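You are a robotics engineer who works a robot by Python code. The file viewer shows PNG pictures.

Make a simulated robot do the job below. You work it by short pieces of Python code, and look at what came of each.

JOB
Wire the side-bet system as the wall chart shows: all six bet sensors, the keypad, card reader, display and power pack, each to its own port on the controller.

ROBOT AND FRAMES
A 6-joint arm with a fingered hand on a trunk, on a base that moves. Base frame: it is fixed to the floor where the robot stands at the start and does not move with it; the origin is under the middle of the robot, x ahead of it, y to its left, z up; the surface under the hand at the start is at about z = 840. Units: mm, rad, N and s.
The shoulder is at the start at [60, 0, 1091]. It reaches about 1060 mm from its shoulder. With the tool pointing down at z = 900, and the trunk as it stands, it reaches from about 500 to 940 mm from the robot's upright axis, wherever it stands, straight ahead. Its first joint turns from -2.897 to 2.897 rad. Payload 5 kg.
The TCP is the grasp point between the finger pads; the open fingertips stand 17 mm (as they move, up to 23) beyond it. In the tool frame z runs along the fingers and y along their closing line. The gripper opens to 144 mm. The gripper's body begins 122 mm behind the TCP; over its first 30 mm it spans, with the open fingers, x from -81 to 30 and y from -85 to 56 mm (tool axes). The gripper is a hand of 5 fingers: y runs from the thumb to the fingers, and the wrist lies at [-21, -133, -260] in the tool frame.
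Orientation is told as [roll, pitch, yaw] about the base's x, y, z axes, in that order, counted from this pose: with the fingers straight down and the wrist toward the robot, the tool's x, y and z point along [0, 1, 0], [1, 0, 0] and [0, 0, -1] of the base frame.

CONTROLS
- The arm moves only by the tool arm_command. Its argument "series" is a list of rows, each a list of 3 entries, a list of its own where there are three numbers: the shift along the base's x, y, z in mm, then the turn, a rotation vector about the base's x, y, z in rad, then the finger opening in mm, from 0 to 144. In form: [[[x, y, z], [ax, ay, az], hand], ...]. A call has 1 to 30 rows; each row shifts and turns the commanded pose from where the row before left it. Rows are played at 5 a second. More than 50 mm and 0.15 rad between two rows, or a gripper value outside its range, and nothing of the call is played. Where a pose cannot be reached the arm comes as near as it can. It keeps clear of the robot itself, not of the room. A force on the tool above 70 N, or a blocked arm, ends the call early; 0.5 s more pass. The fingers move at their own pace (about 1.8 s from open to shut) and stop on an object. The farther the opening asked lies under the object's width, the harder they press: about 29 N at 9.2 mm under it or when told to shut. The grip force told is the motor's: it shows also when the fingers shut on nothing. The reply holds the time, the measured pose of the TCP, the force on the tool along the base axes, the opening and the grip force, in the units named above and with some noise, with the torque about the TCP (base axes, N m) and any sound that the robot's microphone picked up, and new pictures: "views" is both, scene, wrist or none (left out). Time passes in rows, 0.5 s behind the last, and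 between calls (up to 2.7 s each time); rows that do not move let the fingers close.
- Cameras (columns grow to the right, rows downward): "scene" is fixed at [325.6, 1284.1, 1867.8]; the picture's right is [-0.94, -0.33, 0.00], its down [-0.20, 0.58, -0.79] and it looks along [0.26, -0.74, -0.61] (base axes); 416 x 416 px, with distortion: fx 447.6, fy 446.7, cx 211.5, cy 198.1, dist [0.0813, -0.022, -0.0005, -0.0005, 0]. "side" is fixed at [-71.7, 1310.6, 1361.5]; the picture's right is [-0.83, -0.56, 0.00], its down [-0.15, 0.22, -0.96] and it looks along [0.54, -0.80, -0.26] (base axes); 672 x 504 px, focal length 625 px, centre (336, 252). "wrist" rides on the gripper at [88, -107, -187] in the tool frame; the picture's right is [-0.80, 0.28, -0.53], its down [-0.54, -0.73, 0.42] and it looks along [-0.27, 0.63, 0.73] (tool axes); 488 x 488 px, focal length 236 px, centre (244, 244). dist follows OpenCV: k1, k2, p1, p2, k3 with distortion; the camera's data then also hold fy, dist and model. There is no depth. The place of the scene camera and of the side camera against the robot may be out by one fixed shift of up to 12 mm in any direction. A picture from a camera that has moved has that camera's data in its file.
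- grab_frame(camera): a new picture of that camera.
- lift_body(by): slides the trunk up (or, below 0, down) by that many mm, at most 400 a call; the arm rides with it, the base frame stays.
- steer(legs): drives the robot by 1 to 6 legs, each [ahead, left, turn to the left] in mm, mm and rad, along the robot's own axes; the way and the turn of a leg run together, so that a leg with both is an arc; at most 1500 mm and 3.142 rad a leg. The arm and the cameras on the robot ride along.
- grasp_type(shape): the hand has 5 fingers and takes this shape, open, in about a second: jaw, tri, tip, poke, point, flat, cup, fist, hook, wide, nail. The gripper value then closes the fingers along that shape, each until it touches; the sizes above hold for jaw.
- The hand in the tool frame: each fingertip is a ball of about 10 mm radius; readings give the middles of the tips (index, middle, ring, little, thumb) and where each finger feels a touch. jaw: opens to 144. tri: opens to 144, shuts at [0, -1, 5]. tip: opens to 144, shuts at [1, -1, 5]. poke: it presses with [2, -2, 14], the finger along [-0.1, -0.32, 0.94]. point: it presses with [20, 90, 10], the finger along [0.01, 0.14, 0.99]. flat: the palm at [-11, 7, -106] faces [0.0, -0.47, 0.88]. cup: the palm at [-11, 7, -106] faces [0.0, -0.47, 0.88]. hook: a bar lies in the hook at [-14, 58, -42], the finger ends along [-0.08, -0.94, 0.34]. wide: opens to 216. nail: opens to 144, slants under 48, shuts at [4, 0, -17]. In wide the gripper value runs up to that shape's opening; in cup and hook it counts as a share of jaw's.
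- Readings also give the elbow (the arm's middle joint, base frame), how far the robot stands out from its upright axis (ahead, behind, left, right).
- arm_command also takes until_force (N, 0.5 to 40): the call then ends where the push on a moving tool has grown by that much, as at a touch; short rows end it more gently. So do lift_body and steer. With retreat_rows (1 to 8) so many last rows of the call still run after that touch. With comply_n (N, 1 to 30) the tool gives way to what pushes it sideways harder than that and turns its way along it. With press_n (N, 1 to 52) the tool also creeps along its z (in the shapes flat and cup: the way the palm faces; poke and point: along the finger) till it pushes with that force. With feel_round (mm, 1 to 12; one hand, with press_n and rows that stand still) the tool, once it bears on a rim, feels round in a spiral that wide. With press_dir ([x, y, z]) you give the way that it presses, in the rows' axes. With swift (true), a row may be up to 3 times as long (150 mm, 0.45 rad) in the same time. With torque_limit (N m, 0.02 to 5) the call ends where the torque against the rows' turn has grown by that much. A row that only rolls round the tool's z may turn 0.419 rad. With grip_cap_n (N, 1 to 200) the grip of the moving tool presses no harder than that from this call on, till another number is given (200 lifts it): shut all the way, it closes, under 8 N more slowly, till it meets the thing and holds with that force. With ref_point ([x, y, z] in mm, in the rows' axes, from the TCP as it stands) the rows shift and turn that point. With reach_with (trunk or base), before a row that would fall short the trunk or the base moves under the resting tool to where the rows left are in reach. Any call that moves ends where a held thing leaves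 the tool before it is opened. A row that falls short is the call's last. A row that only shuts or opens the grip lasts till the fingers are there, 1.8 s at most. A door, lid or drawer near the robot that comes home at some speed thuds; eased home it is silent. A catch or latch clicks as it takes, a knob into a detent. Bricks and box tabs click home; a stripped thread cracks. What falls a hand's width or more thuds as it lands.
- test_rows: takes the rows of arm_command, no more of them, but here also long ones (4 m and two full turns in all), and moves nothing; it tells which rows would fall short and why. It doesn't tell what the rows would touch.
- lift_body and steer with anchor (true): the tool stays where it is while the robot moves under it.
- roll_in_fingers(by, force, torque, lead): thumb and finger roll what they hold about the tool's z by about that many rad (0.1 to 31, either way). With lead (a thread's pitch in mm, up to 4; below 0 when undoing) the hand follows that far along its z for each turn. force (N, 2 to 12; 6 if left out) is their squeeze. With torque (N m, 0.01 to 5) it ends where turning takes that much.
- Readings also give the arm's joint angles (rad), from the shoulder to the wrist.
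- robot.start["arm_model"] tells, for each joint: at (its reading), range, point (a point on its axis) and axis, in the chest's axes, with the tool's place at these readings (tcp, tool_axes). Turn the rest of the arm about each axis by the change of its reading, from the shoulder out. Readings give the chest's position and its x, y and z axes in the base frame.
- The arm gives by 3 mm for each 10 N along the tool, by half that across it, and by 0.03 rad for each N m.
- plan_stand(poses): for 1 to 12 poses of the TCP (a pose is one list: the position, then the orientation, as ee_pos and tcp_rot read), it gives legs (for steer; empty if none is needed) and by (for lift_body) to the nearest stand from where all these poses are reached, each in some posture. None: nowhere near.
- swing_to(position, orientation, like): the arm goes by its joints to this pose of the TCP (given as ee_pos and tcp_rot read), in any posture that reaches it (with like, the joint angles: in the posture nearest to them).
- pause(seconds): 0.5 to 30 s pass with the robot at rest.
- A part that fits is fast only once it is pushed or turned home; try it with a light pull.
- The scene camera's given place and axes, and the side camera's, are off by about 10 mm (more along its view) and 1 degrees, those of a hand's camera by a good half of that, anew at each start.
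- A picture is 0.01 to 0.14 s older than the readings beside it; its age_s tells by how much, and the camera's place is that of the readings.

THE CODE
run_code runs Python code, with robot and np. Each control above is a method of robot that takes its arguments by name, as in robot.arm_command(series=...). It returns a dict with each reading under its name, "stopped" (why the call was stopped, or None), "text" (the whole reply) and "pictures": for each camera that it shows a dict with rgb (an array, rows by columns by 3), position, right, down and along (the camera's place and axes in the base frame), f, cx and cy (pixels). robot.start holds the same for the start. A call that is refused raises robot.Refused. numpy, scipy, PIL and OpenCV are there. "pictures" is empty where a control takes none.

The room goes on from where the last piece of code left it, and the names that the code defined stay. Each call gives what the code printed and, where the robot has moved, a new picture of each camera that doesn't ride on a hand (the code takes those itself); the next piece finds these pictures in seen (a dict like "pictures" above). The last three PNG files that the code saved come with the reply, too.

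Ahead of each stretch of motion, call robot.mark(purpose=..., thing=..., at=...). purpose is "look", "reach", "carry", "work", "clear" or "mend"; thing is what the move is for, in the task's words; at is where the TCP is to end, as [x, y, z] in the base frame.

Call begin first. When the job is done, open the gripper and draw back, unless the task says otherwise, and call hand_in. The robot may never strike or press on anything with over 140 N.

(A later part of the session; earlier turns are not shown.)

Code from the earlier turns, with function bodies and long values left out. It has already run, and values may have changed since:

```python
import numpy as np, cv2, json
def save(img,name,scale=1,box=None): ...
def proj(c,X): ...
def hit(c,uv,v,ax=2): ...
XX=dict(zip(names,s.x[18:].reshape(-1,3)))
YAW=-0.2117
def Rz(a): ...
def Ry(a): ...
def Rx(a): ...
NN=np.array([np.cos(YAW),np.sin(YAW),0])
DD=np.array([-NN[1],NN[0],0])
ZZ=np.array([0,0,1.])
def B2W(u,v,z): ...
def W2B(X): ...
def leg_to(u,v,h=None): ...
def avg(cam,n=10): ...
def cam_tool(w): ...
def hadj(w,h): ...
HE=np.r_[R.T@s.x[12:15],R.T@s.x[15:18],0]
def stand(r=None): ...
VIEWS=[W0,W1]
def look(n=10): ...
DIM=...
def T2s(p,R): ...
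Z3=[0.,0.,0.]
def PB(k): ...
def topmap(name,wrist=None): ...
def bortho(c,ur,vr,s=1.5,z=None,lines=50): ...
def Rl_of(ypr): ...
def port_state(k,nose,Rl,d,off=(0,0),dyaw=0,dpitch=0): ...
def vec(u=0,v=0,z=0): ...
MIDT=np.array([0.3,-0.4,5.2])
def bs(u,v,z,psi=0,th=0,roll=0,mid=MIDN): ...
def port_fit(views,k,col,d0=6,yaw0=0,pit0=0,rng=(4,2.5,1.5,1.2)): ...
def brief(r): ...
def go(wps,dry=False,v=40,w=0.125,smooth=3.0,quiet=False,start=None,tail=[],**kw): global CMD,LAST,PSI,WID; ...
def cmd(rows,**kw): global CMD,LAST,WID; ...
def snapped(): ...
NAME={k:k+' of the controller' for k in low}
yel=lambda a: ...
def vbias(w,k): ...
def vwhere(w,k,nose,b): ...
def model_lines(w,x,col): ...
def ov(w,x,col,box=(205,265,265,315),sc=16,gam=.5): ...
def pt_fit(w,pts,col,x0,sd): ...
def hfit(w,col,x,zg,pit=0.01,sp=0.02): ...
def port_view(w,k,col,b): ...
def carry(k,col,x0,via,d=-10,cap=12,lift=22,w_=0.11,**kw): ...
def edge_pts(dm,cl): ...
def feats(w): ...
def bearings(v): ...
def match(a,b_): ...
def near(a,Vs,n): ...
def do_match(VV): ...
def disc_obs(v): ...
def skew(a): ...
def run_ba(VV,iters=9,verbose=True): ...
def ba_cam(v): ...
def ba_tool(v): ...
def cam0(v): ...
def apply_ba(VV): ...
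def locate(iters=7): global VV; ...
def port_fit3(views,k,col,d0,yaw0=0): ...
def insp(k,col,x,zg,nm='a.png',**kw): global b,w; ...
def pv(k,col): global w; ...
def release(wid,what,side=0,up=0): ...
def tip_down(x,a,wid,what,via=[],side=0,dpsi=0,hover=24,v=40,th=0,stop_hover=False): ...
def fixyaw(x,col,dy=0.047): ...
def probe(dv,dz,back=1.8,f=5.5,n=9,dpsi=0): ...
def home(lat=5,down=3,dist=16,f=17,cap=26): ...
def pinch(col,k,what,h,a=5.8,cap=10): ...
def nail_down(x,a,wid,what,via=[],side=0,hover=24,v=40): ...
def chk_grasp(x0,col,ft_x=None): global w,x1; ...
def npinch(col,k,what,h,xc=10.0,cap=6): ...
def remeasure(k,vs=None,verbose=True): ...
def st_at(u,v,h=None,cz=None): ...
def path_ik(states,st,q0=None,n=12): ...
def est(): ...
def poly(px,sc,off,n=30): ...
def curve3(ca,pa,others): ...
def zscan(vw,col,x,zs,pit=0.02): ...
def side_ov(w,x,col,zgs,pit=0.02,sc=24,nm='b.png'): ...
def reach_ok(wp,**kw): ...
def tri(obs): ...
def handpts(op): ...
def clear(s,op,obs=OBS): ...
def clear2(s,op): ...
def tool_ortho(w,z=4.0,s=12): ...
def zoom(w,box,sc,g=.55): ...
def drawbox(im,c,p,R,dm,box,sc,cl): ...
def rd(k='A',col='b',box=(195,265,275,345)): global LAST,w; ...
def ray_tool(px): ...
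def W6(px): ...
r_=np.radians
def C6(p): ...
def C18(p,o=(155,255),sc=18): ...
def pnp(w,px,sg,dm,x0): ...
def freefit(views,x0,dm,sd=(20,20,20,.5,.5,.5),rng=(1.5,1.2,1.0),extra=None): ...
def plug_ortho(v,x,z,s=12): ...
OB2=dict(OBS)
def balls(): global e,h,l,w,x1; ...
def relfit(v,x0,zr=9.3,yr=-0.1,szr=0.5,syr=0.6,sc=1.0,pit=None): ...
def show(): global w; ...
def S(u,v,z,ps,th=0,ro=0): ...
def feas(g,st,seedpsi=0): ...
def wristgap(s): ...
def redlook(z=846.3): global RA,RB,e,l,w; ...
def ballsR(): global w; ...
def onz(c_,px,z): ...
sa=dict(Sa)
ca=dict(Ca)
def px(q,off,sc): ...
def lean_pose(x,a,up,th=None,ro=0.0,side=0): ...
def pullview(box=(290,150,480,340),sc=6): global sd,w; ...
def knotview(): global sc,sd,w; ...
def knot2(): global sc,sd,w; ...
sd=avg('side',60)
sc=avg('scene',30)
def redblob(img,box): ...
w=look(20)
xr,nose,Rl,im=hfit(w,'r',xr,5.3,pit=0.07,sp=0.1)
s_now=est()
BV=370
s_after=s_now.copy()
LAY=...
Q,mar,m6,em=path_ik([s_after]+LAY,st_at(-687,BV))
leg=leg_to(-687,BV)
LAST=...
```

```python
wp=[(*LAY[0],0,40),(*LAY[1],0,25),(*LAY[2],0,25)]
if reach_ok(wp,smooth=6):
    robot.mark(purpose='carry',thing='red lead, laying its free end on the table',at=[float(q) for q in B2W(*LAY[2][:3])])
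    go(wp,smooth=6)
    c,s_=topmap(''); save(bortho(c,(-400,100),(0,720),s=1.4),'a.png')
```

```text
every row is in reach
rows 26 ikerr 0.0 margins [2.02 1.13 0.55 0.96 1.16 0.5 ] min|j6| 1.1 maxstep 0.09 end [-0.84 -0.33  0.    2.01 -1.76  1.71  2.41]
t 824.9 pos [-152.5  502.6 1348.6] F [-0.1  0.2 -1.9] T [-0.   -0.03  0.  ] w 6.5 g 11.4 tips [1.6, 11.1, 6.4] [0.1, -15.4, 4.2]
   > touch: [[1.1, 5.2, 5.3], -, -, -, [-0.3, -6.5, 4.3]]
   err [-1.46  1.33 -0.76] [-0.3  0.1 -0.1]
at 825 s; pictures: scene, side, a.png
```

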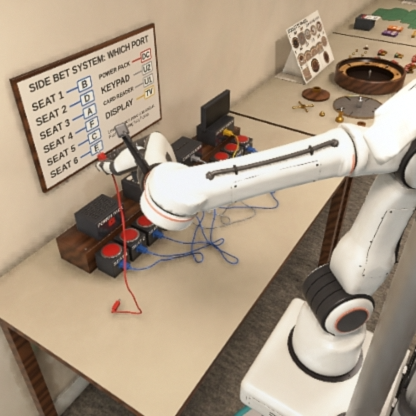

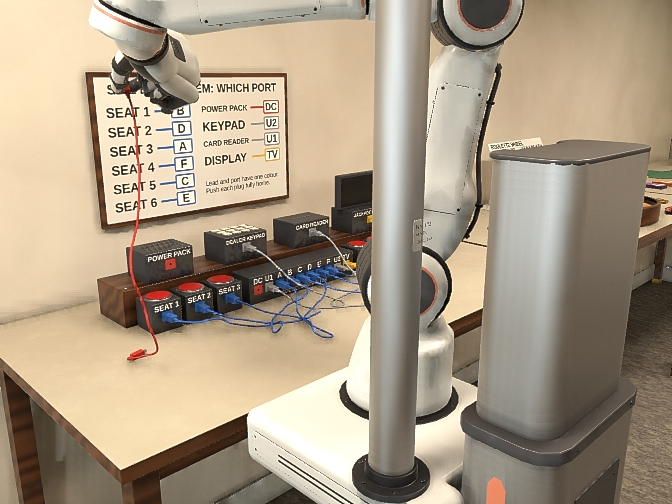

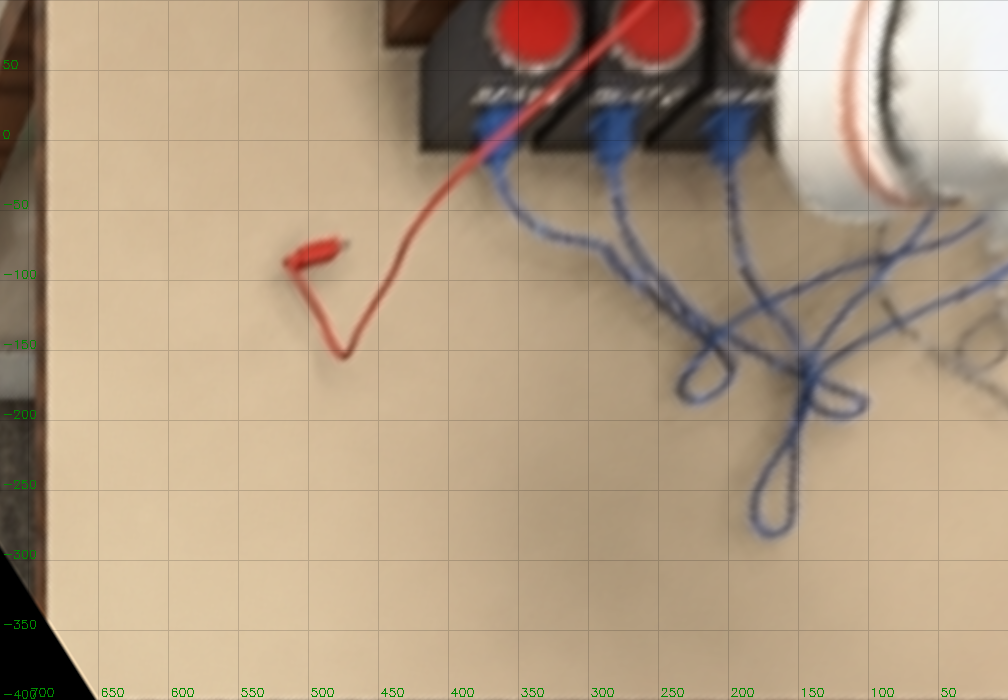

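```python
k='DC'; col='r'
xr[4]=r_(7); Rl=Rl_of(xr[3:]); nose=xr[:3]+Rl[:,0]*(DIM['r'][0]/2+DIM['r'][3]); print(nose)
ps=port_state(k,nose,Rl,-14); print(ps[:3],np.degrees(ps[3:]))
for d in(-14,0,8): 
    s=port_state(k,nose,Rl,d); print(d,clear(s,2.5,OB2))
for ro in(0,-10,-20):
    R=Rz(YAW)@Rx(r_(ro))@Rl.T; s=T2s(XX[k]+8*NN-R@nose,R); print(ro,np.degrees(s[3:]).round(1),clear(s,2.5,OB2))
up=ps.copy(); up[0]-=18; up[2]+=22
wp=[(*LAY[3],0,30),(*LAY[4],0,30),(*LAY[5],0,30),(-115,160,935,ps[3],ps[4]+0.02,ps[5],0,25),(*up,0,15),(*ps,0,8)]
print(reach_ok(wp,smooth=2.5))
```

```text
[28.84 -1.58  9.15]
[-51.25 141.28 881.23] [ 2.47  6.83 -4.07]
-14 {'shelf': 106.3, 'S1': 146.8, 'PP': 134.8, 'S3': 37.9, 'ctl': 31.9, 'U1': -1.0, 'S3p': 39.9, 'KPp': 72.8}
0 {'shelf': 92.3, 'S1': 142.5, 'PP': 122.5, 'S3': 24.7, 'ctl': 17.9, 'U1': -1.4, 'S3p': 39.0, 'KPp': 58.9}
8 {'shelf': 84.3, 'S1': 140.6, 'PP': 115.6, 'S3': 17.5, 'ctl': 9.9, 'U1': -1.4, 'S3p': 39.0, 'KPp': 50.9}
0 [ 2.5  6.8 -4.1] {'shelf': 84.3, 'S1': 140.6, 'PP': 115.6, 'S3': 17.5, 'ctl': 9.9, 'U1': -1.4, 'S3p': 39.0, 'KPp': 50.9}
-10 [  2.5   6.4 -14.1] {'shelf': 84.3, 'S1': 125.2, 'PP': 109.2, 'S3': 14.4, 'ctl': 9.9, 'U1': 0.7, 'S3p': 30.0, 'KPp': 50.7}
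-20 [  2.7   5.9 -24. ] {'shelf': 84.3, 'S1': 111.9, 'PP': 104.8, 'S3': 13.7, 'ctl': 9.9, 'U1': 2.1, 'S3p': 19.3, 'KPp': 51.3}
every row is in reach
True
at 825 s; pictures: scene, side
```

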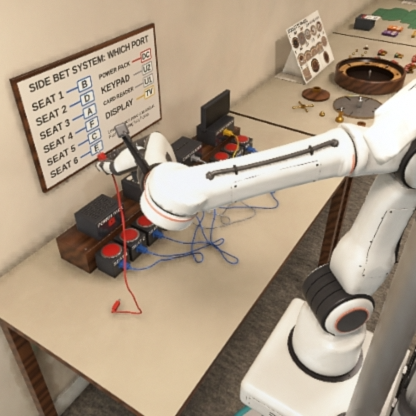

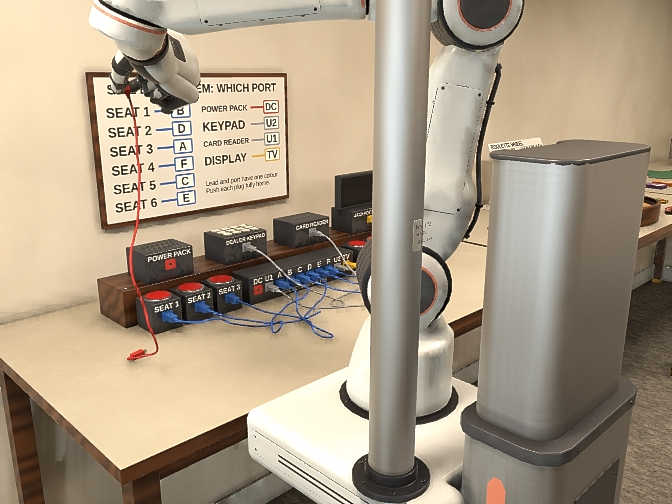

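```python
def pstate(k,nose,Rl,d,off=(0,0),dyaw=0,dpitch=0,droll=0):
    R=Rz(YAW+dyaw)@Ry(dpitch)@Rx(droll)@Rl.T; X=XX[k]+d*NN+off[0]*DD+off[1]*ZZ
    return T2s(X-R@nose,R)
ps=pstate(k,nose,Rl,-14,(2.0,1.0),r_(-1.5),0,r_(-6)); print(ps[:3],np.degrees(ps[3:]),clear(ps,2.5,OB2))
up=ps.copy(); up[0]-=16; up[1]+=3; up[2]+=22
wp=[(*LAY[3],0,30),(*LAY[4],0,30),(*LAY[5],0,30),(-115,162,938,ps[3],ps[4]+0.02,ps[5]*.7,0,25),(*up,0,15),(*ps,0,8)]
robot.mark(purpose='carry',thing='red plug to the DC port',at=[float(q) for q in B2W(*ps[:3])])
go(wp,smooth=2.5)
xr,nose,Rl=insp(k,col,xr,5.3,pit=r_(7),sp=0.05)
save(zoom(w,(0,0,488,488),2,.65),'b.png'); sd=avg('side',20); save(zoom(sd,(230,250,320,320),12,.8),'c.png')
```

```text
[-51.28 144.67 882.46] [  1.01   6.57 -10.06] {'shelf': 106.0, 'S1': 134.6, 'PP': 128.5, 'S3': 35.3, 'ctl': 31.6, 'U1': 3.2, 'S3p': 33.0, 'KPp': 73.5}
rows 30 ikerr 0.0 margins [2.02 0.97 0.21 1.11 1.16 0.6 ] min|j6| 1.04 maxstep 0.08 end [ 0.09  0.54  0.    1.85 -1.42  1.07  2.01]
t 831.4 pos [-51.  146.5 880.9] F [-0.2  0.3  0. ] T [ 0.   -0.01 -0.02] w 6.7 g 11.5 tips [1.6, 11.1, 6.4] [0.1, -15.4, 4.2]
   > touch: [[0.9, 4.9, 4.9], -, -, -, [1.1, -7.3, 4.3]]
   err [ 0.97 -0.13 -1.2 ] [-0.2  0.1  0.3]
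   located [-50.3  144.21 881.35] corr [-0.14  0.52  0.14] sd [0.1  0.12 0.12]
inhand [ 7.41 -2.8   6.38] ypr [-1.5  8.3  3.4] sd [1.4 2.2 1.6] nose [28.88 -2.24  9.51] c 0.12 74
   nose [-12.93   2.07  -0.49] plug ypr [-0.9  1.3 -6.2] hand [ 0.8  6.7 -9.8]
at 831 s; pictures: scene, side, a.png, b.png, c.png
```

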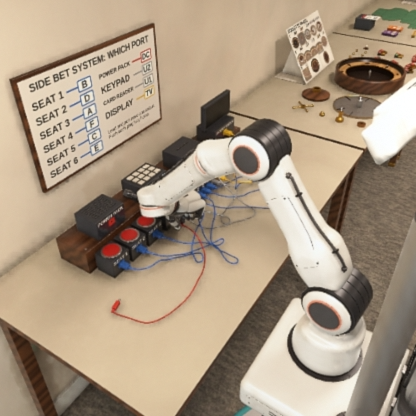

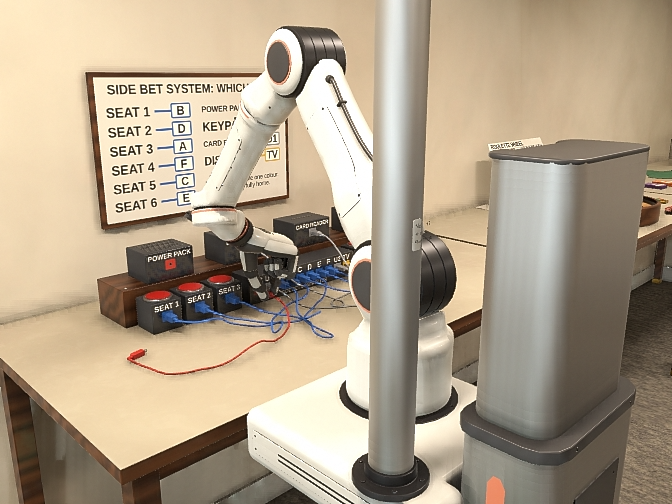

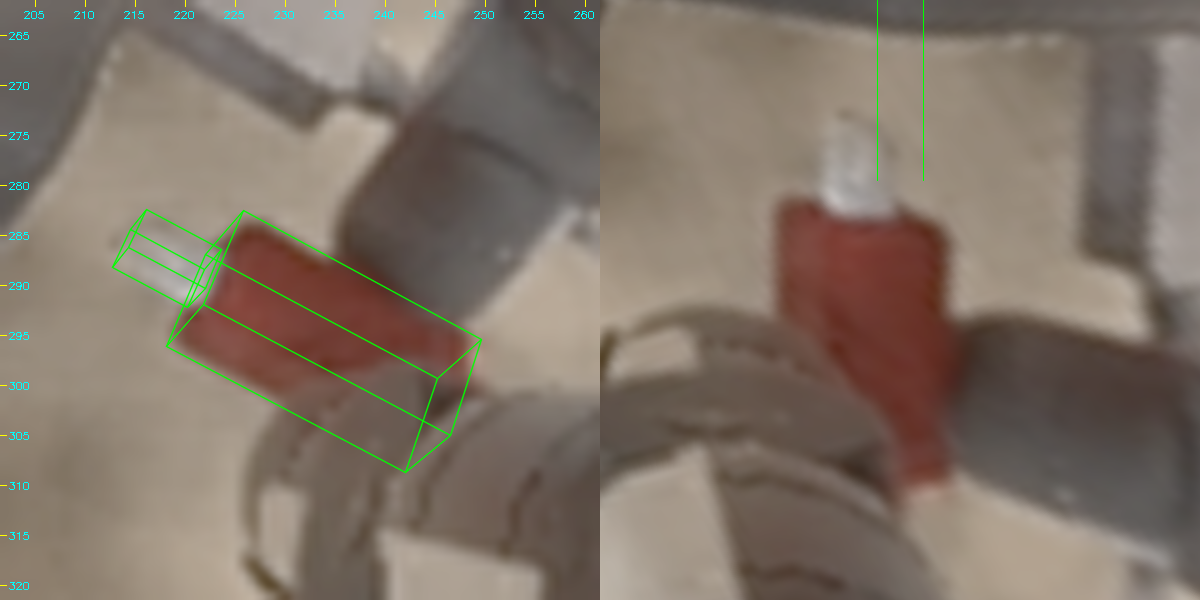

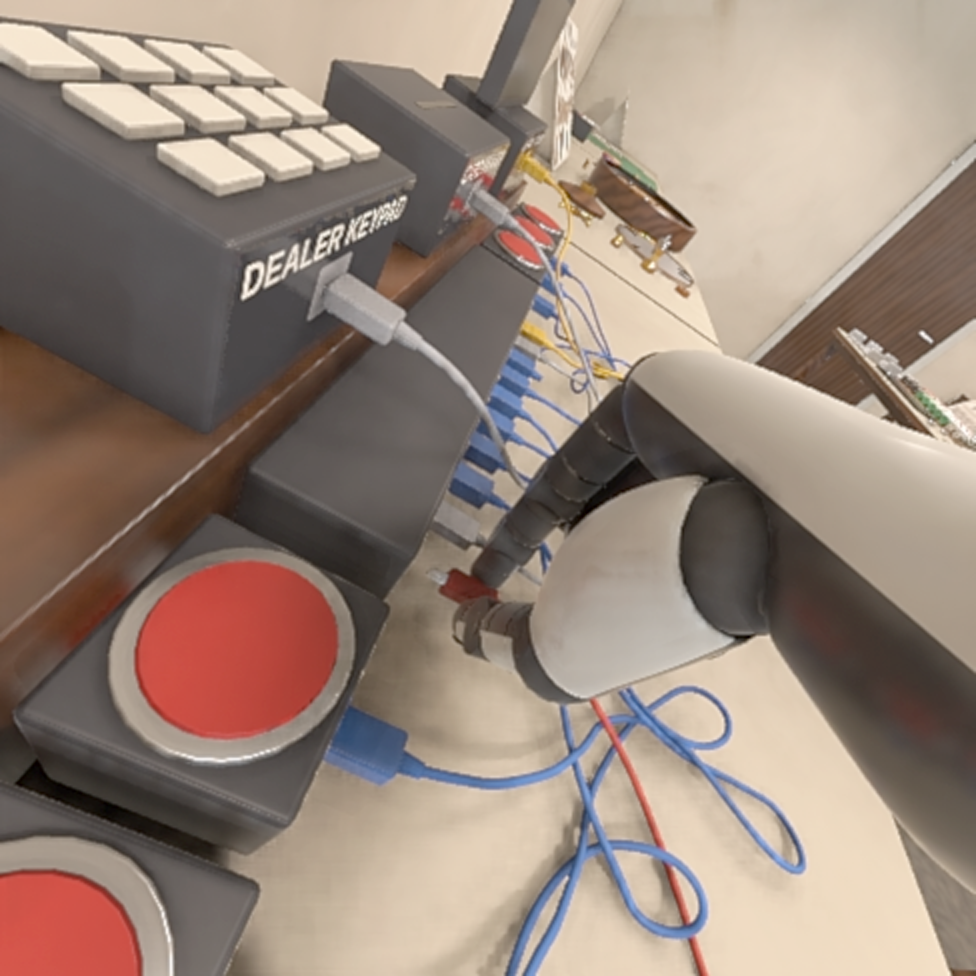

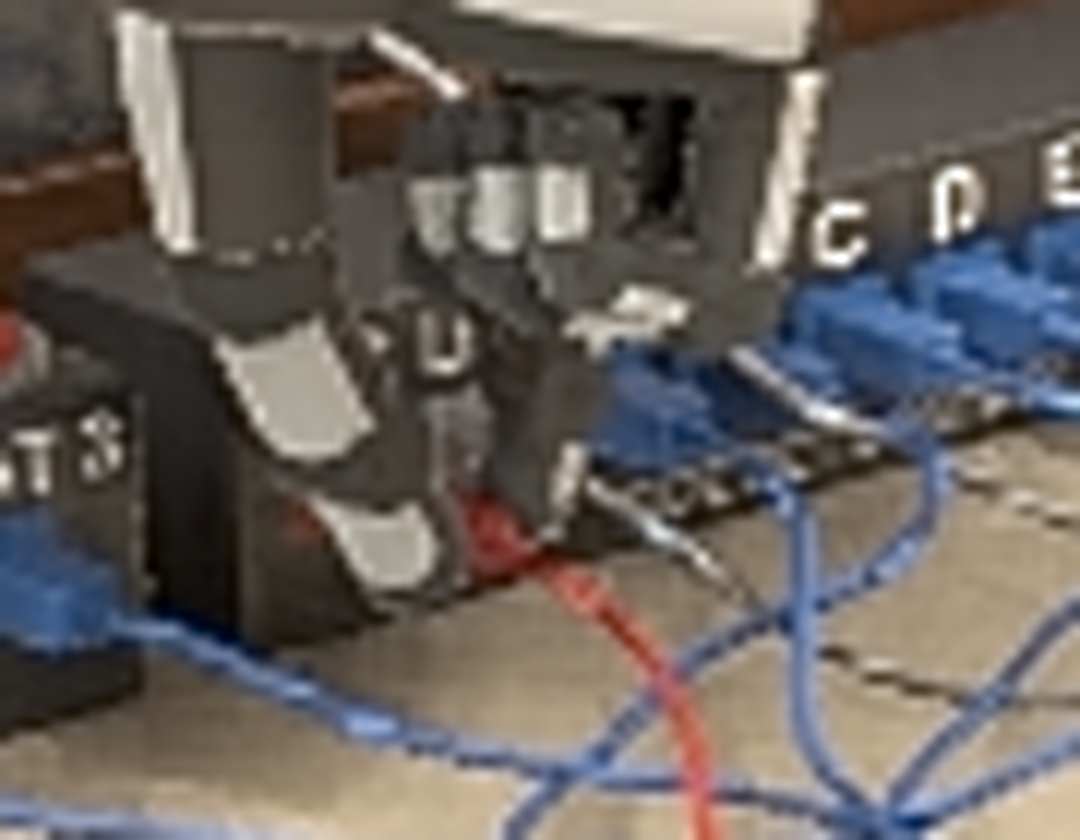

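```python
sd=avg('side',80); sa['rgb']=sd['rgb']; box=(250,275,300,312); scl=22
im=zoom(sd,box,scl,.7); tp,tR=cam_tool(w)
drawbox(im,sa,tp+tR@xr[:3],tR@Rl,DIM['r'],box,scl,(0,255,0))
for kk,cc_ in(('U1','g'),('A','b'),('B','b')): drawbox(im,sa,XX[kk]-NN*(14.6)+0.4*DD+0.4*ZZ,Rz(YAW),DIM[cc_],box,scl,(255,255,0))
for L in(-13.4,-24.4):
    q=(proj(sa,(tp+tR@(xr[:3]+Rl[:,0]*L))[None])[0]-box[:2]+.5)*scl; cv2.circle(im,tuple(q.astype(int)),4,(0,255,255),1)
save(im,'a.png')
for pit,zg in((4.5,5.3),(8,5.3),(4.5,6.5),(4.5,4.3)):
    y,n_,R_,_=hfit(w,'r',xr,zg,pit=r_(pit),sp=0.005); print('   ',vwhere(w,k,n_,np.zeros(2)))
dm=DIM['r'].copy(); dm[:3]+=[.8,.6,.5]; dm[4:]+=.3
y,sd_,im,c,n=freefit([w],xr,dm,sd=(20,20,20,.5,.5,.5),rng=(2,1.5,1.2,1.0)); print(y[:3],np.degrees(y[3:]),sd_,c,n)
y,sd_,im2,c,n=freefit([v for v in VIEWS[-9:]],xr,DIM['r'],sd=(20,20,20,.5,.5,.5),rng=(2,1.5,1.2,1.0)); print(y[:3],np.degrees(y[3:]),sd_,c,n)
save(im,'b.png')
```

```text
inhand [ 7.59 -3.03  5.93] ypr [0.6 4.5 3.3] sd [0.8 0.3 1.6] nose [29.22 -3.26  7.63] c 0.12 69
    [-12.83   3.4    1.22]
inhand [ 7.43 -2.82  6.34] ypr [-1.3  8.   3.3] sd [0.8 0.3 1.6] nose [28.91 -2.32  9.37] c 0.12 75
    [-12.92   2.17  -0.36]
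inhand [ 7.18 -2.41  7.07] ypr [0.7 4.5 3.4] sd [0.8 0.3 1.6] nose [28.81 -2.66  8.77] c 0.12 68
    [-13.1    2.6    0.16]
inhand [ 7.92 -3.56  4.96] ypr [0.5 4.5 3.2] sd [0.8 0.3 1.6] nose [29.55 -3.75  6.67] c 0.13 71
    [-12.63   4.05   2.11]
[ 4.1   1.82 15.04] [-3.57 12.09  0.56] [1.1  1.66 3.05 0.04 0.06 0.08] 0.1245337175352919 79
[ 7.43 -2.45  6.49] [-4.44 12.31  6.06] [0.29 0.45 0.81 0.01 0.02 0.02] 0.14237817316510645 662
at 831 s; pictures: a.png, b.png
```

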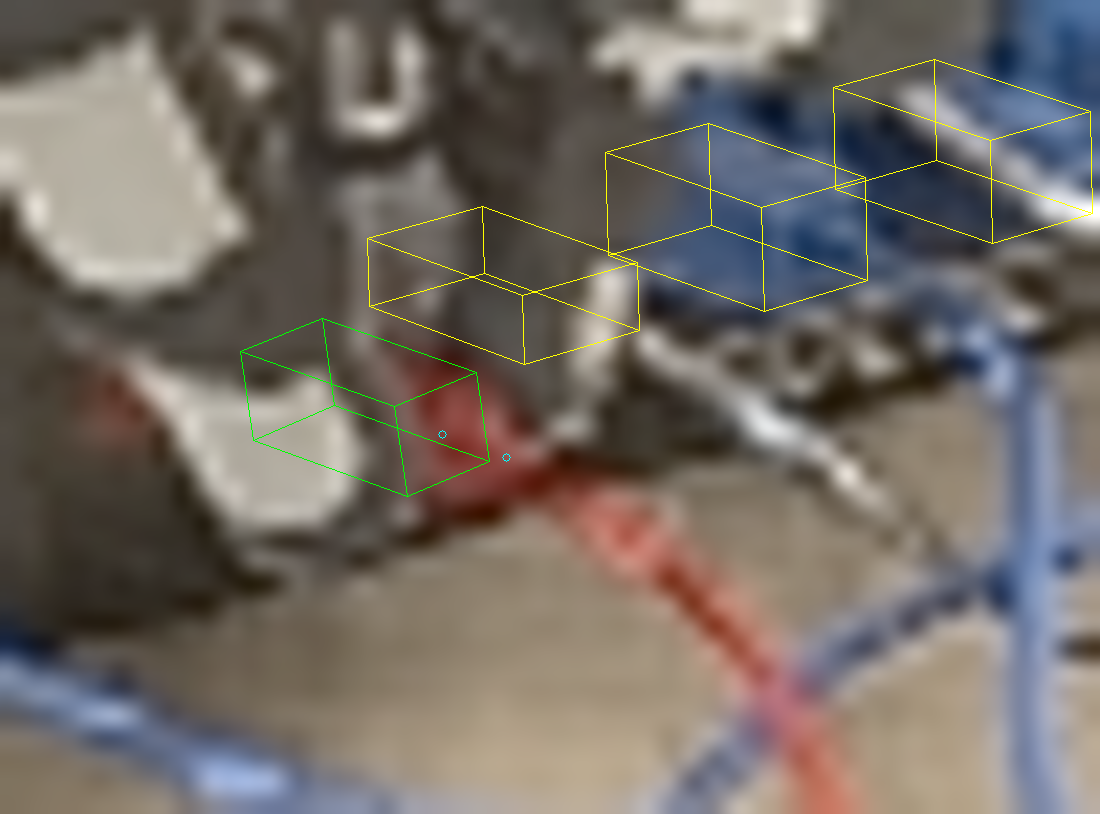

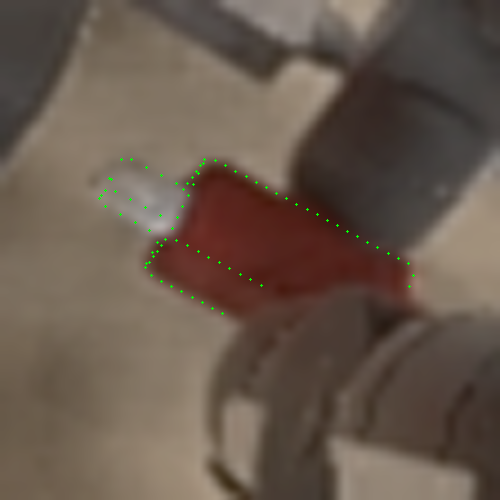

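```python
xr,nose,Rl,_=hfit(w,'r',xr,5.9,pit=r_(6.5),sp=0.005); print(vwhere(w,k,nose,np.zeros(2)))
def enter2(k,nose,Rl,off,dyaw,droll,d0=-3.5,f=6,dmax=9,**kw):
    robot.mark(purpose='work',thing='push the plug into port '+NAME[k],at=[float(x) for x in B2W(*pstate(k,nose,Rl,7)[:3])])
    s0=T2s(*cam_tool(w))
    go([(*pstate(k,nose,Rl,d0,off,dyaw,0,droll),0,2.5),(*pstate(k,nose,Rl,dmax,off,dyaw,0,droll),0,2)],start=s0,smooth=0.5,w=0.05,until_force=f,quiet=True,**kw)
enter2(k,nose,Rl,(0.4,0.5),r_(-1.5),r_(-6),grip_cap_n=13)
xr,nose,Rl=insp(k,col,xr,5.9,pit=r_(6.5),sp=0.01)
```

```text
inhand [ 7.28 -2.61  6.73] ypr [-0.5  6.5  3.4] sd [0.8 0.3 1.6] nose [28.84 -2.43  9.19] c 0.12 70
[-13.02   2.31  -0.21]
t 834.0 pos [-35.9 143.9 882.4] F [-3.  -1.3  0.4] T [-0.02  0.03 -0.04] w 6.0 g 13.7 tips [1.6, 11.1, 6.4] [0.1, -15.4, 4.2]
   > touch: [[1.7, 5.4, 5.4], -, -, -, [0.5, -7.3, 4.4]]
   > stopped in row 10: the force on the tool changed by as much as was asked; the commanded pose now lies on the row's line, as far along as the tool got
   located [-34.66 143.18 882.04] corr [ 0.97 -0.76 -0.48] sd [0.09 0.11 0.11]
inhand [ 7.51 -2.51  6.76] ypr [-0.8  6.5  2.9] sd [1.4 0.6 1.6] nose [29.07 -2.2   9.22] c 0.09 29
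   nose [2.84 0.13 0.2 ] plug ypr [-1.7  0.2 -6.9] hand [-0.8  6.1 -9.9]
at 834 s; pictures: scene, side, a.png
```

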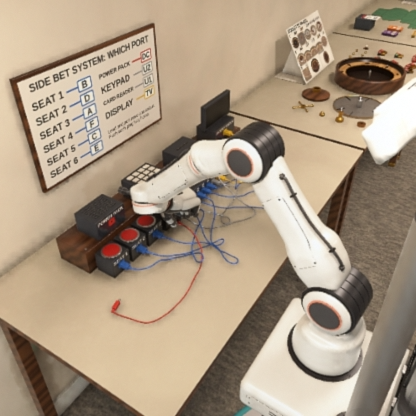

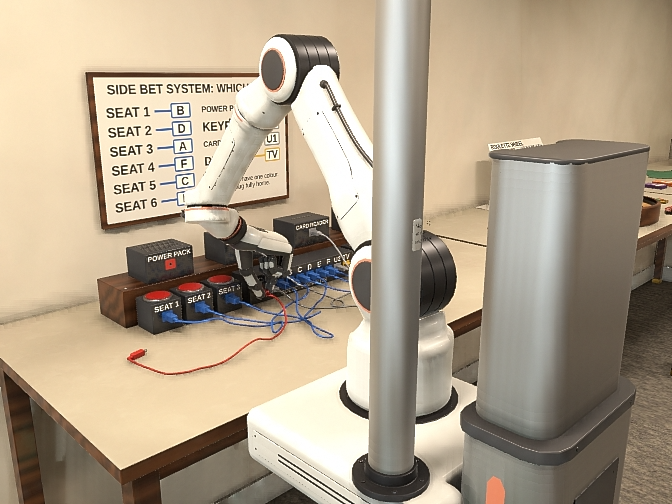

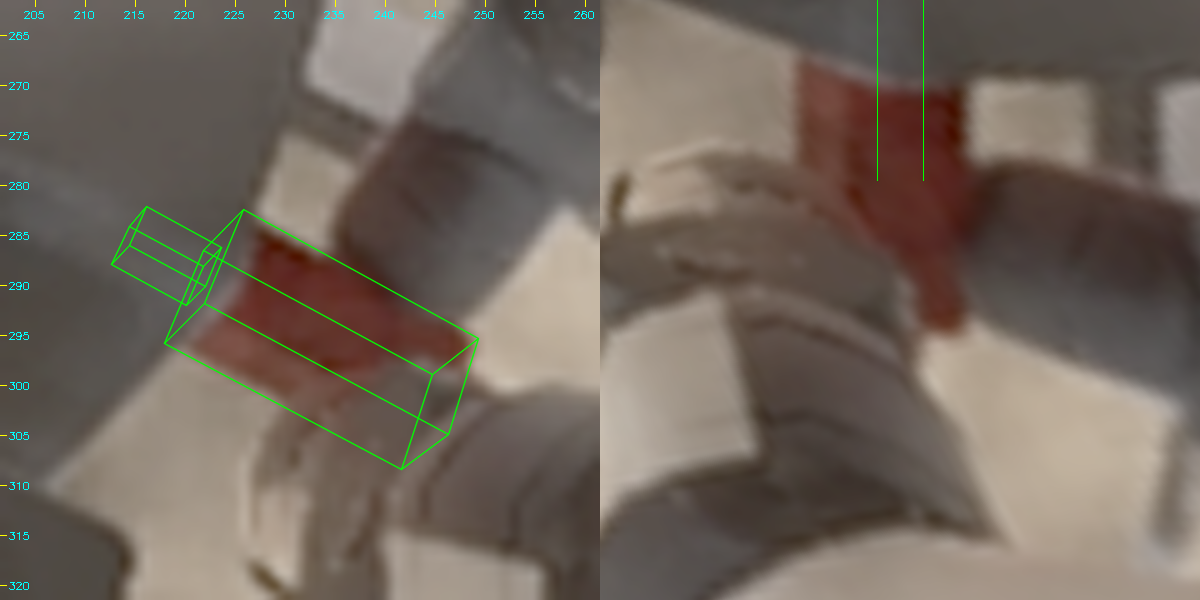

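```python
cmd([[vec(1.2,-0.25 if i<3 else 0,0),Z3,0.] for i in range(10)],until_force=13,grip_cap_n=17)
xr,nose,Rl=insp(k,col,xr,5.9,pit=r_(6.5),sp=0.01); print(snapped(),Rz(YAW).T@np.array(LAST['wrist_force']))
```

```text
t 836.3 pos [-32.8 145.4 881.5] F [-5.1 -0.1  0.9] T [-0.02  0.02  0.02] w 5.9 g 17.0 tips [1.6, 11.1, 6.4] [-1.3, -15.2, 4.2]
   > touch: [[1.1, 5.3, 4.9], -, -, -, [0.1, -6.7, 4.9]]
   > stopped in row 9: the force on the tool changed by as much as was asked; the commanded pose now lies on the row's line, as far along as the tool got
   located [-32.19 142.76 881.74] corr [-0.61 -1.19 -0.48] sd [0.09 0.12 0.11]
inhand [ 6.04 -2.68  6.59] ypr [-0.4  6.5  3.1] sd [1.7 0.6 1.6] nose [27.6  -2.54  9.04] c 0.08 25
   nose [ 3.8  -0.07 -0.28] plug ypr [-1.5  0.6 -6.8] hand [-1.1  5.8 -9.9]
False [-5.1  -0.07  0.9 ]
at 836 s; pictures: scene, side, a.png
```

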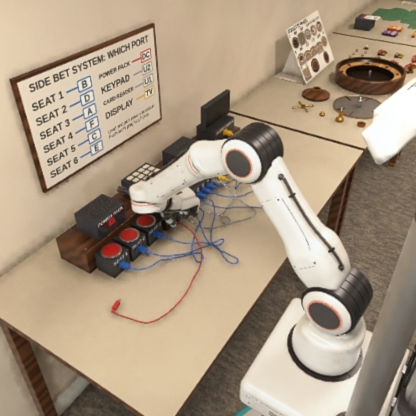

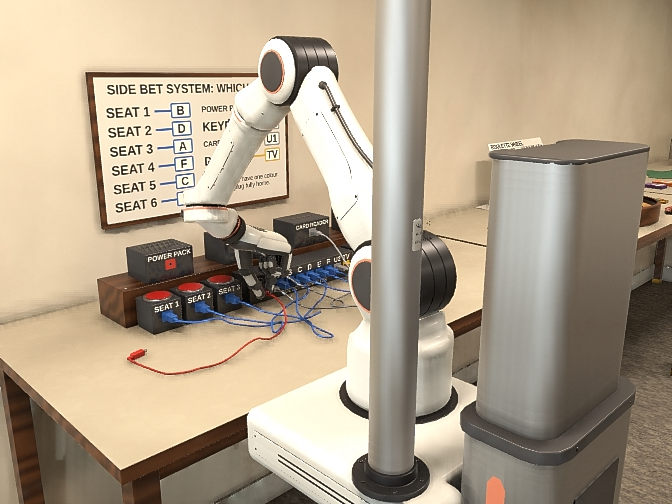

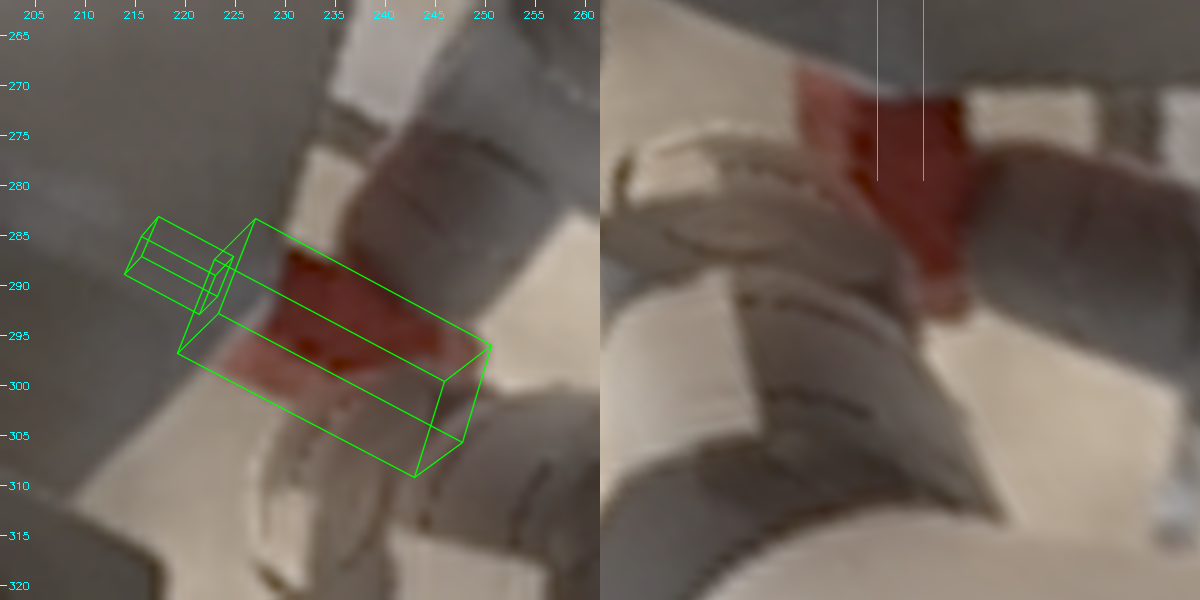

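```python
cmd([[vec(1.0,0.5,0.1),Z3,0.],[vec(1.3,0.4,0.1),Z3,0.]]+[[vec(1.4,0.1,0),Z3,0.]]*11,until_force=17,grip_cap_n=22)
print(snapped(),Rz(YAW).T@np.array(LAST['wrist_force']))
xr,nose,Rl=insp(k,col,xr,5.9,pit=r_(6.5),sp=0.01)
```

```text
t 839.4 pos [-25.8 144.9 882.2] F [-6.3 -2.   2.8] T [ 0.01  0.01 -0.16] w 5.2 g 22.2 tips [7.2, 12.1, 5.8] [-4.2, -13.8, 3.0]
   > touch: [[6.2, 7.1, 6.3], -, -, -, [-4.3, -4.8, 4.1]]
   > stopped in row 13: the force on the tool changed by as much as was asked; the commanded pose now lies on the row's line, as far along as the tool got
False [-6.33 -1.97  2.8 ]
   located [-25.49 142.73 882.3 ] corr [-0.02  0.43  0.81] sd [0.09 0.11 0.11]
inhand [ 5.93 -1.23  6.57] ypr [9.3 6.5 3.4] sd [5.2 0.6 1.7] nose [27.2  -4.72  9.03] c 0.04 13
   nose [10.15  1.83 -0.18] plug ypr [ 7.4  2.5 -7. ] hand [-1.5  5.7 -9.7]
at 839 s; pictures: scene, side, a.png
```

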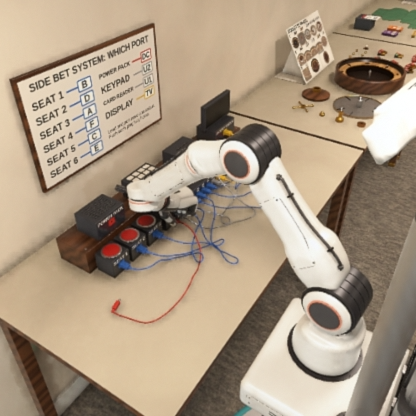

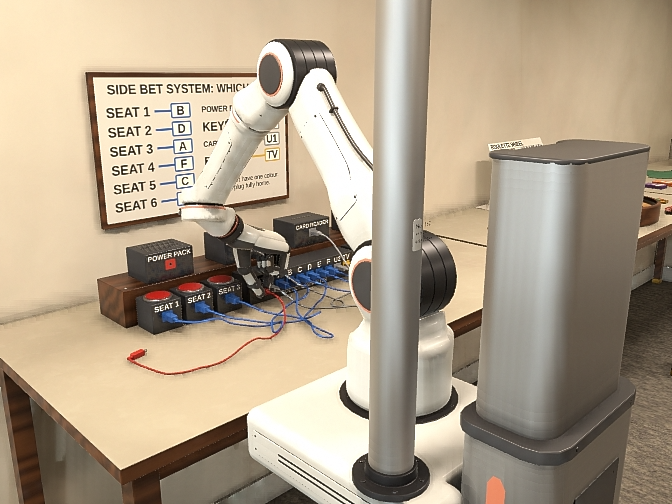

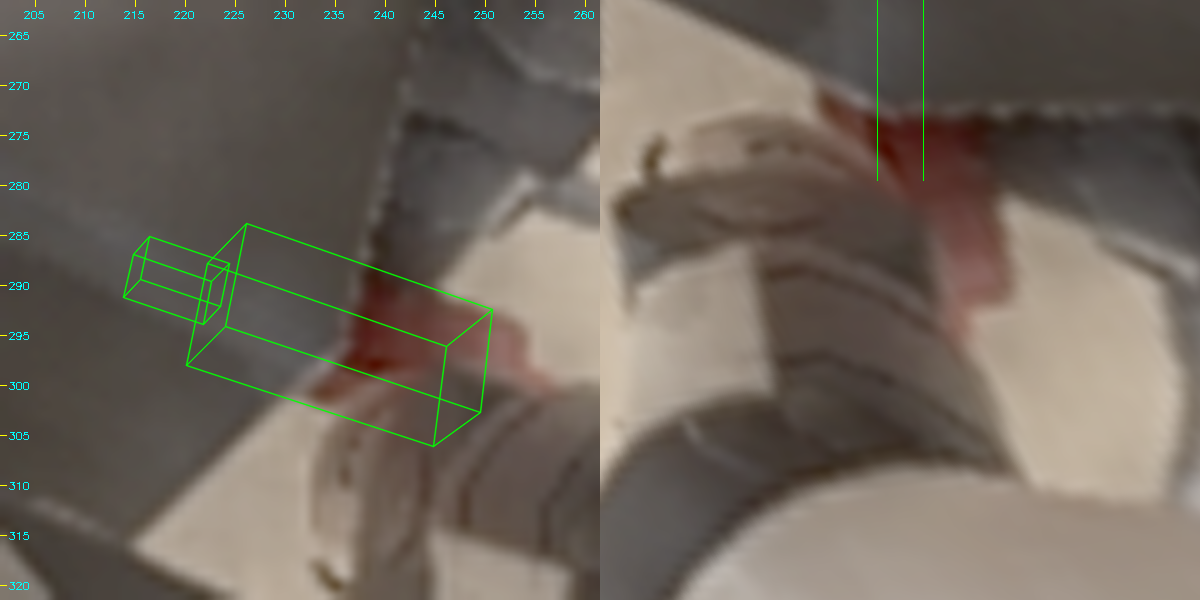

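```python
robot.mark(purpose='mend',thing='red plug in the DC port',at=[float(q) for q in B2W(-45,144,882)])
cmd([[vec(-1.2,1.2,-0.3),Z3,0.],[vec(-0.6,1.2,-0.2),Z3,0.]],grip_cap_n=8)
print(Rz(YAW).T@np.array(LAST['wrist_force']))
def portlook(k,col,nm='a.png'):
    global w
    w=look(20); locate(); c=dict(hadj(w,HE)); c['rgb']=(255*(w['rgb']/255.)**.5).astype(np.uint8); P=PB(k)
    o=bortho(c,(P[0]-70,P[0]),(P[1]-45,P[1]+35),s=9,z=P[2]+0.4+DIM[col][2]/2,lines=1000).copy()
    for sg in(-1,1): q=int((35-0.4+sg*DIM[col][1]/2)*9); cv2.line(o,(q,0),(q,400),(0,255,0),1)
    cv2.line(o,(200,int(28*9)),(450,int(28*9)),(0,255,0),1)
    tp,tR=cam_tool(w); ft=LAST['fingertips']; print('balls',[(W2B(tp+tR@np.array(f_))-P).round(1) for f_ in(ft[0],ft[4])],np.degrees(T2s(tp,tR)[3:]).round(1))
    save(o,nm)
portlook(k,col)
```

```text
t 840.3 pos [-24.9 147.6 882.5] F [ 0.2 -2.4  0.7] T [-0.05 -0.   -0.07] w 4.5 g 10.0 tips [3.1, 14.1, 7.1] [-5.2, -14.1, 3.7]
   > touch: [[3.5, 6.7, 6.1], -, -, -, [-5.6, -5.6, 4.1]]
[ 0.21 -2.41  0.7 ]
   located [-24.32 146.05 882.58] corr [ 0.2  -0.5  -0.54] sd [0.1  0.11 0.11]
balls [array([-13.1, -12.8,   2.9]), array([-21.3,  15.5,   0.5])] [-0.8  6.4 -9.9]
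at 840 s; pictures: scene, side, a.png
```

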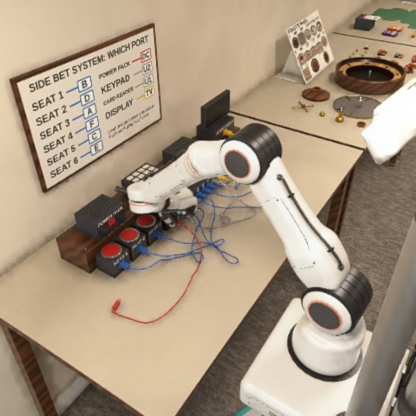

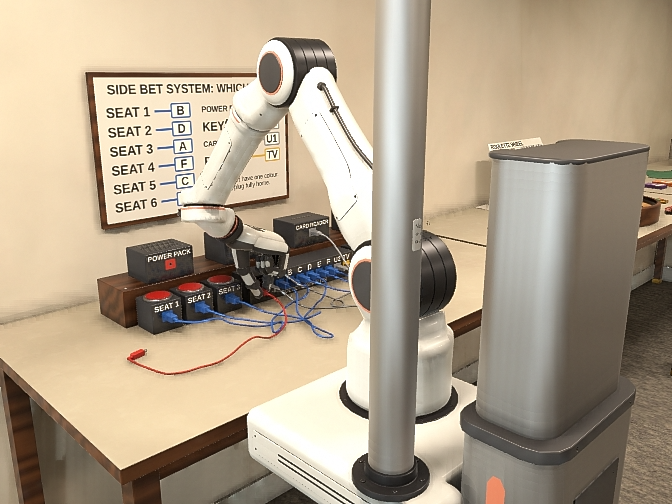

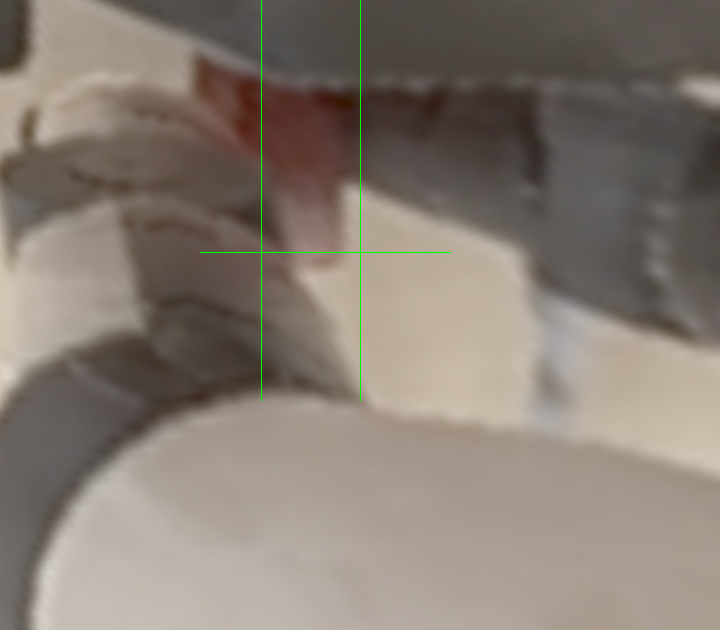

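```python
s0=T2s(*cam_tool(w)); P=PB(k)
cmd([[vec(0,-0.4,0),Z3,13.]])
a_=bs(P[0]-27,P[1]+1.6,P[2]+1.2,r_(0),r_(6),r_(-9),mid=MIDT); b_=bs(P[0]-39.5,P[1]+1.3,P[2]+0.8,r_(0),r_(5),r_(-6),mid=MIDT)
s0[1]-=0.4
go([(*a_,13,5),(*b_,13,5)],start=s0,smooth=1)
portlook(k,col); sd=avg('side',40); save(zoom(sd,(245,272,305,315),18,.7),'b.png')
```

```text
t 841.6 pos [-24.8 149.  881.9] F [1.1 1.8 0.3] T [0.02 0.01 0.03] w 13.8 g 0.1 tips [2.3, 16.5, 5.4] [-5.4, -18.1, 4.0]
   > touch: [[7.2, 25.1, 9.2], -, -, -, -]
rows 6 ikerr 0.0 margins [2.75 1.46 0.76 1.49 1.73 1.05] min|j6| 1.07 maxstep 0.03 end [ 0.11  0.54  0.    1.8  -1.3   1.07  1.9 ]
t 843.3 pos [-48.8 147.8 880.6] F [-0.3 -0.6  0.5] T [ 0.03  0.01 -0.02] w 13.1 g 0.2 tips [2.3, 17.7, 6.3] [-2.2, -18.1, 4.0]
   err [-0.42  1.02 -0.47] [-0.2 -0.1 -0.1]
   located [-47.9  145.58 881.  ] corr [ 0.36 -0.14  0.06] sd [0.09 0.11 0.1 ]
balls [array([-37.5, -16.4,   1.3]), array([-42.1,  19.4,  -0.5])] [-0.1  4.9 -6. ]
at 843 s; pictures: scene, side, a.png, b.png
```

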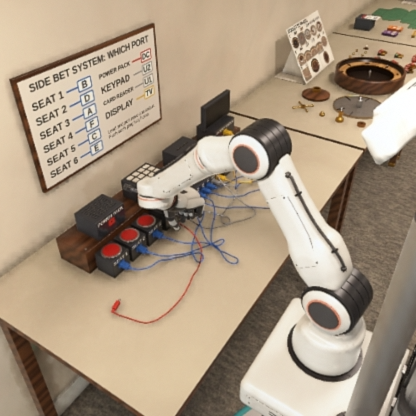

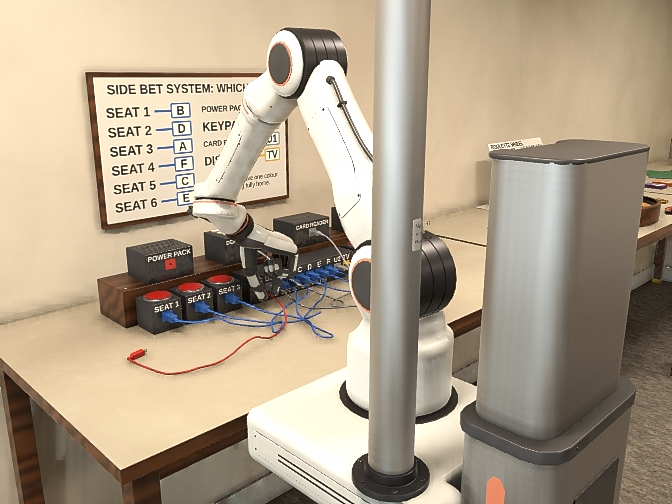

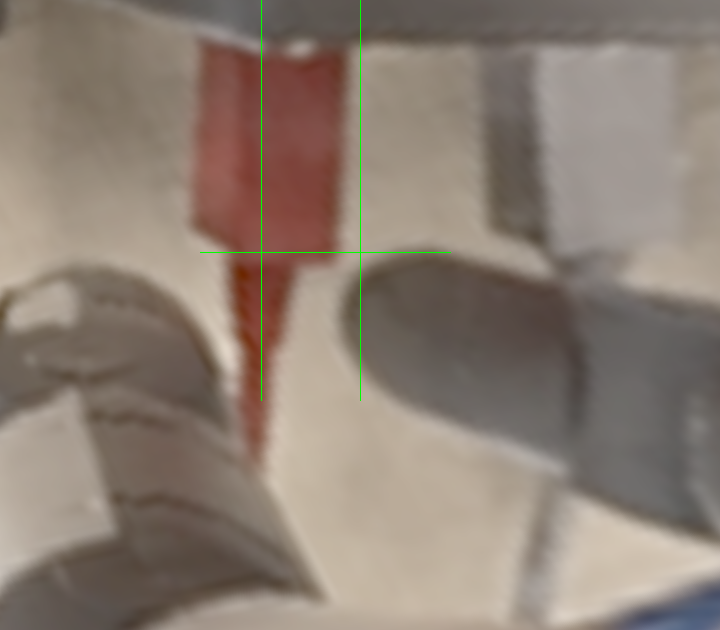

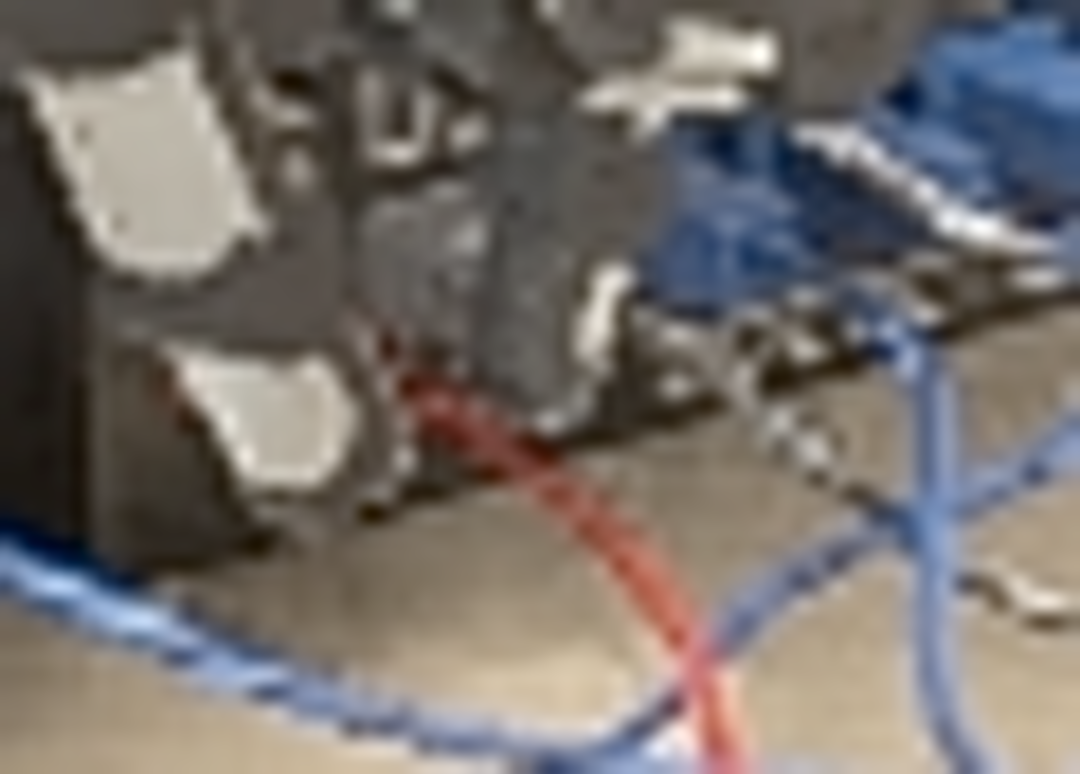

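```python
x,(p_,R_),im=port_fit([w],'DC','r',d0=5.8); save(im,'a.png')
x_,_,im2=port_fit([w],'U1','g',d0=8.8); save(np.hstack([im,im2]),'a.png')
for L in(-13.4,-21): print(W2B(p_+R_[:,0]*L)-PB('DC'))
```

```text
DC gap 3.06 off [ 0.47 -0.11] ypr [-1.5 -2.4 -0.2] sd [0.43 0.5  0.56] [2.3 3.2 2.1] c 0.06 53
U1 gap 1.49 off [-0.03  0.08] ypr [2.3 0.7 0.6] sd [0.36 0.61 0.55] [2.7 3.2 1.7] c 0.07 60
[-29.82   1.27  -1.37]
[-37.41   1.47  -1.68]
at 843 s; pictures: a.png
```

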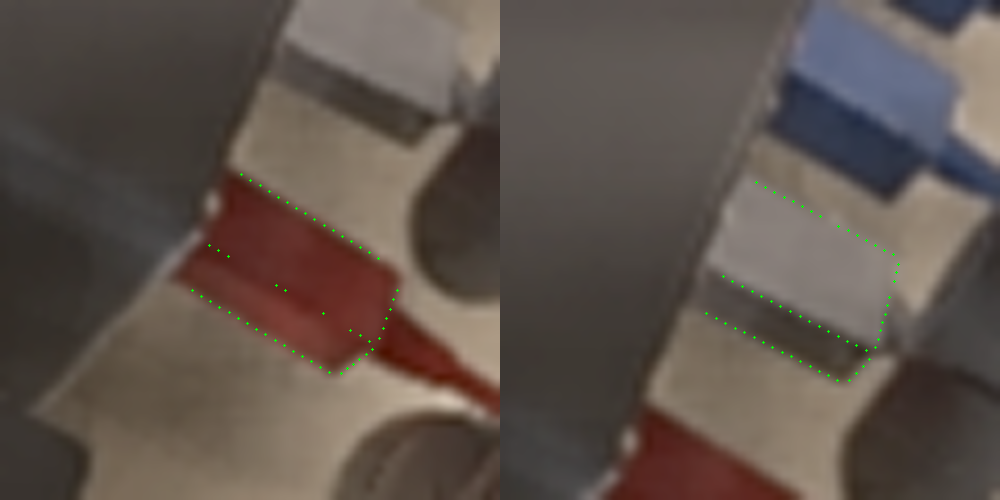

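```python
cmd([[vec(0.3,0.2,-1.3),[0,0,-0.07],13.],[Z3,Z3,0.]],grip_cap_n=13)
portlook(k,col)
```

```text
t 844.6 pos [-48.9 150.  879.2] F [-1.3  0.3  0.4] T [0. 0. 0.] w 0.8 g 13.3 tips [2.3, 9.9, 6.2] [0.1, -11.4, 4.0]
   > touch: [[2.2, 2.9, 6.7], -, -, -, [1.0, -3.4, 6.0]]
   located [-47.9  146.48 880.14] corr [ 0.4  -0.36 -0.54] sd [0.09 0.11 0.09]
balls [array([-38.2,  -7.9,  -0.2]), array([-39.1,  13.6,  -0.5])] [-3.9  4.9 -6. ]
at 845 s; pictures: scene, side, a.png
```

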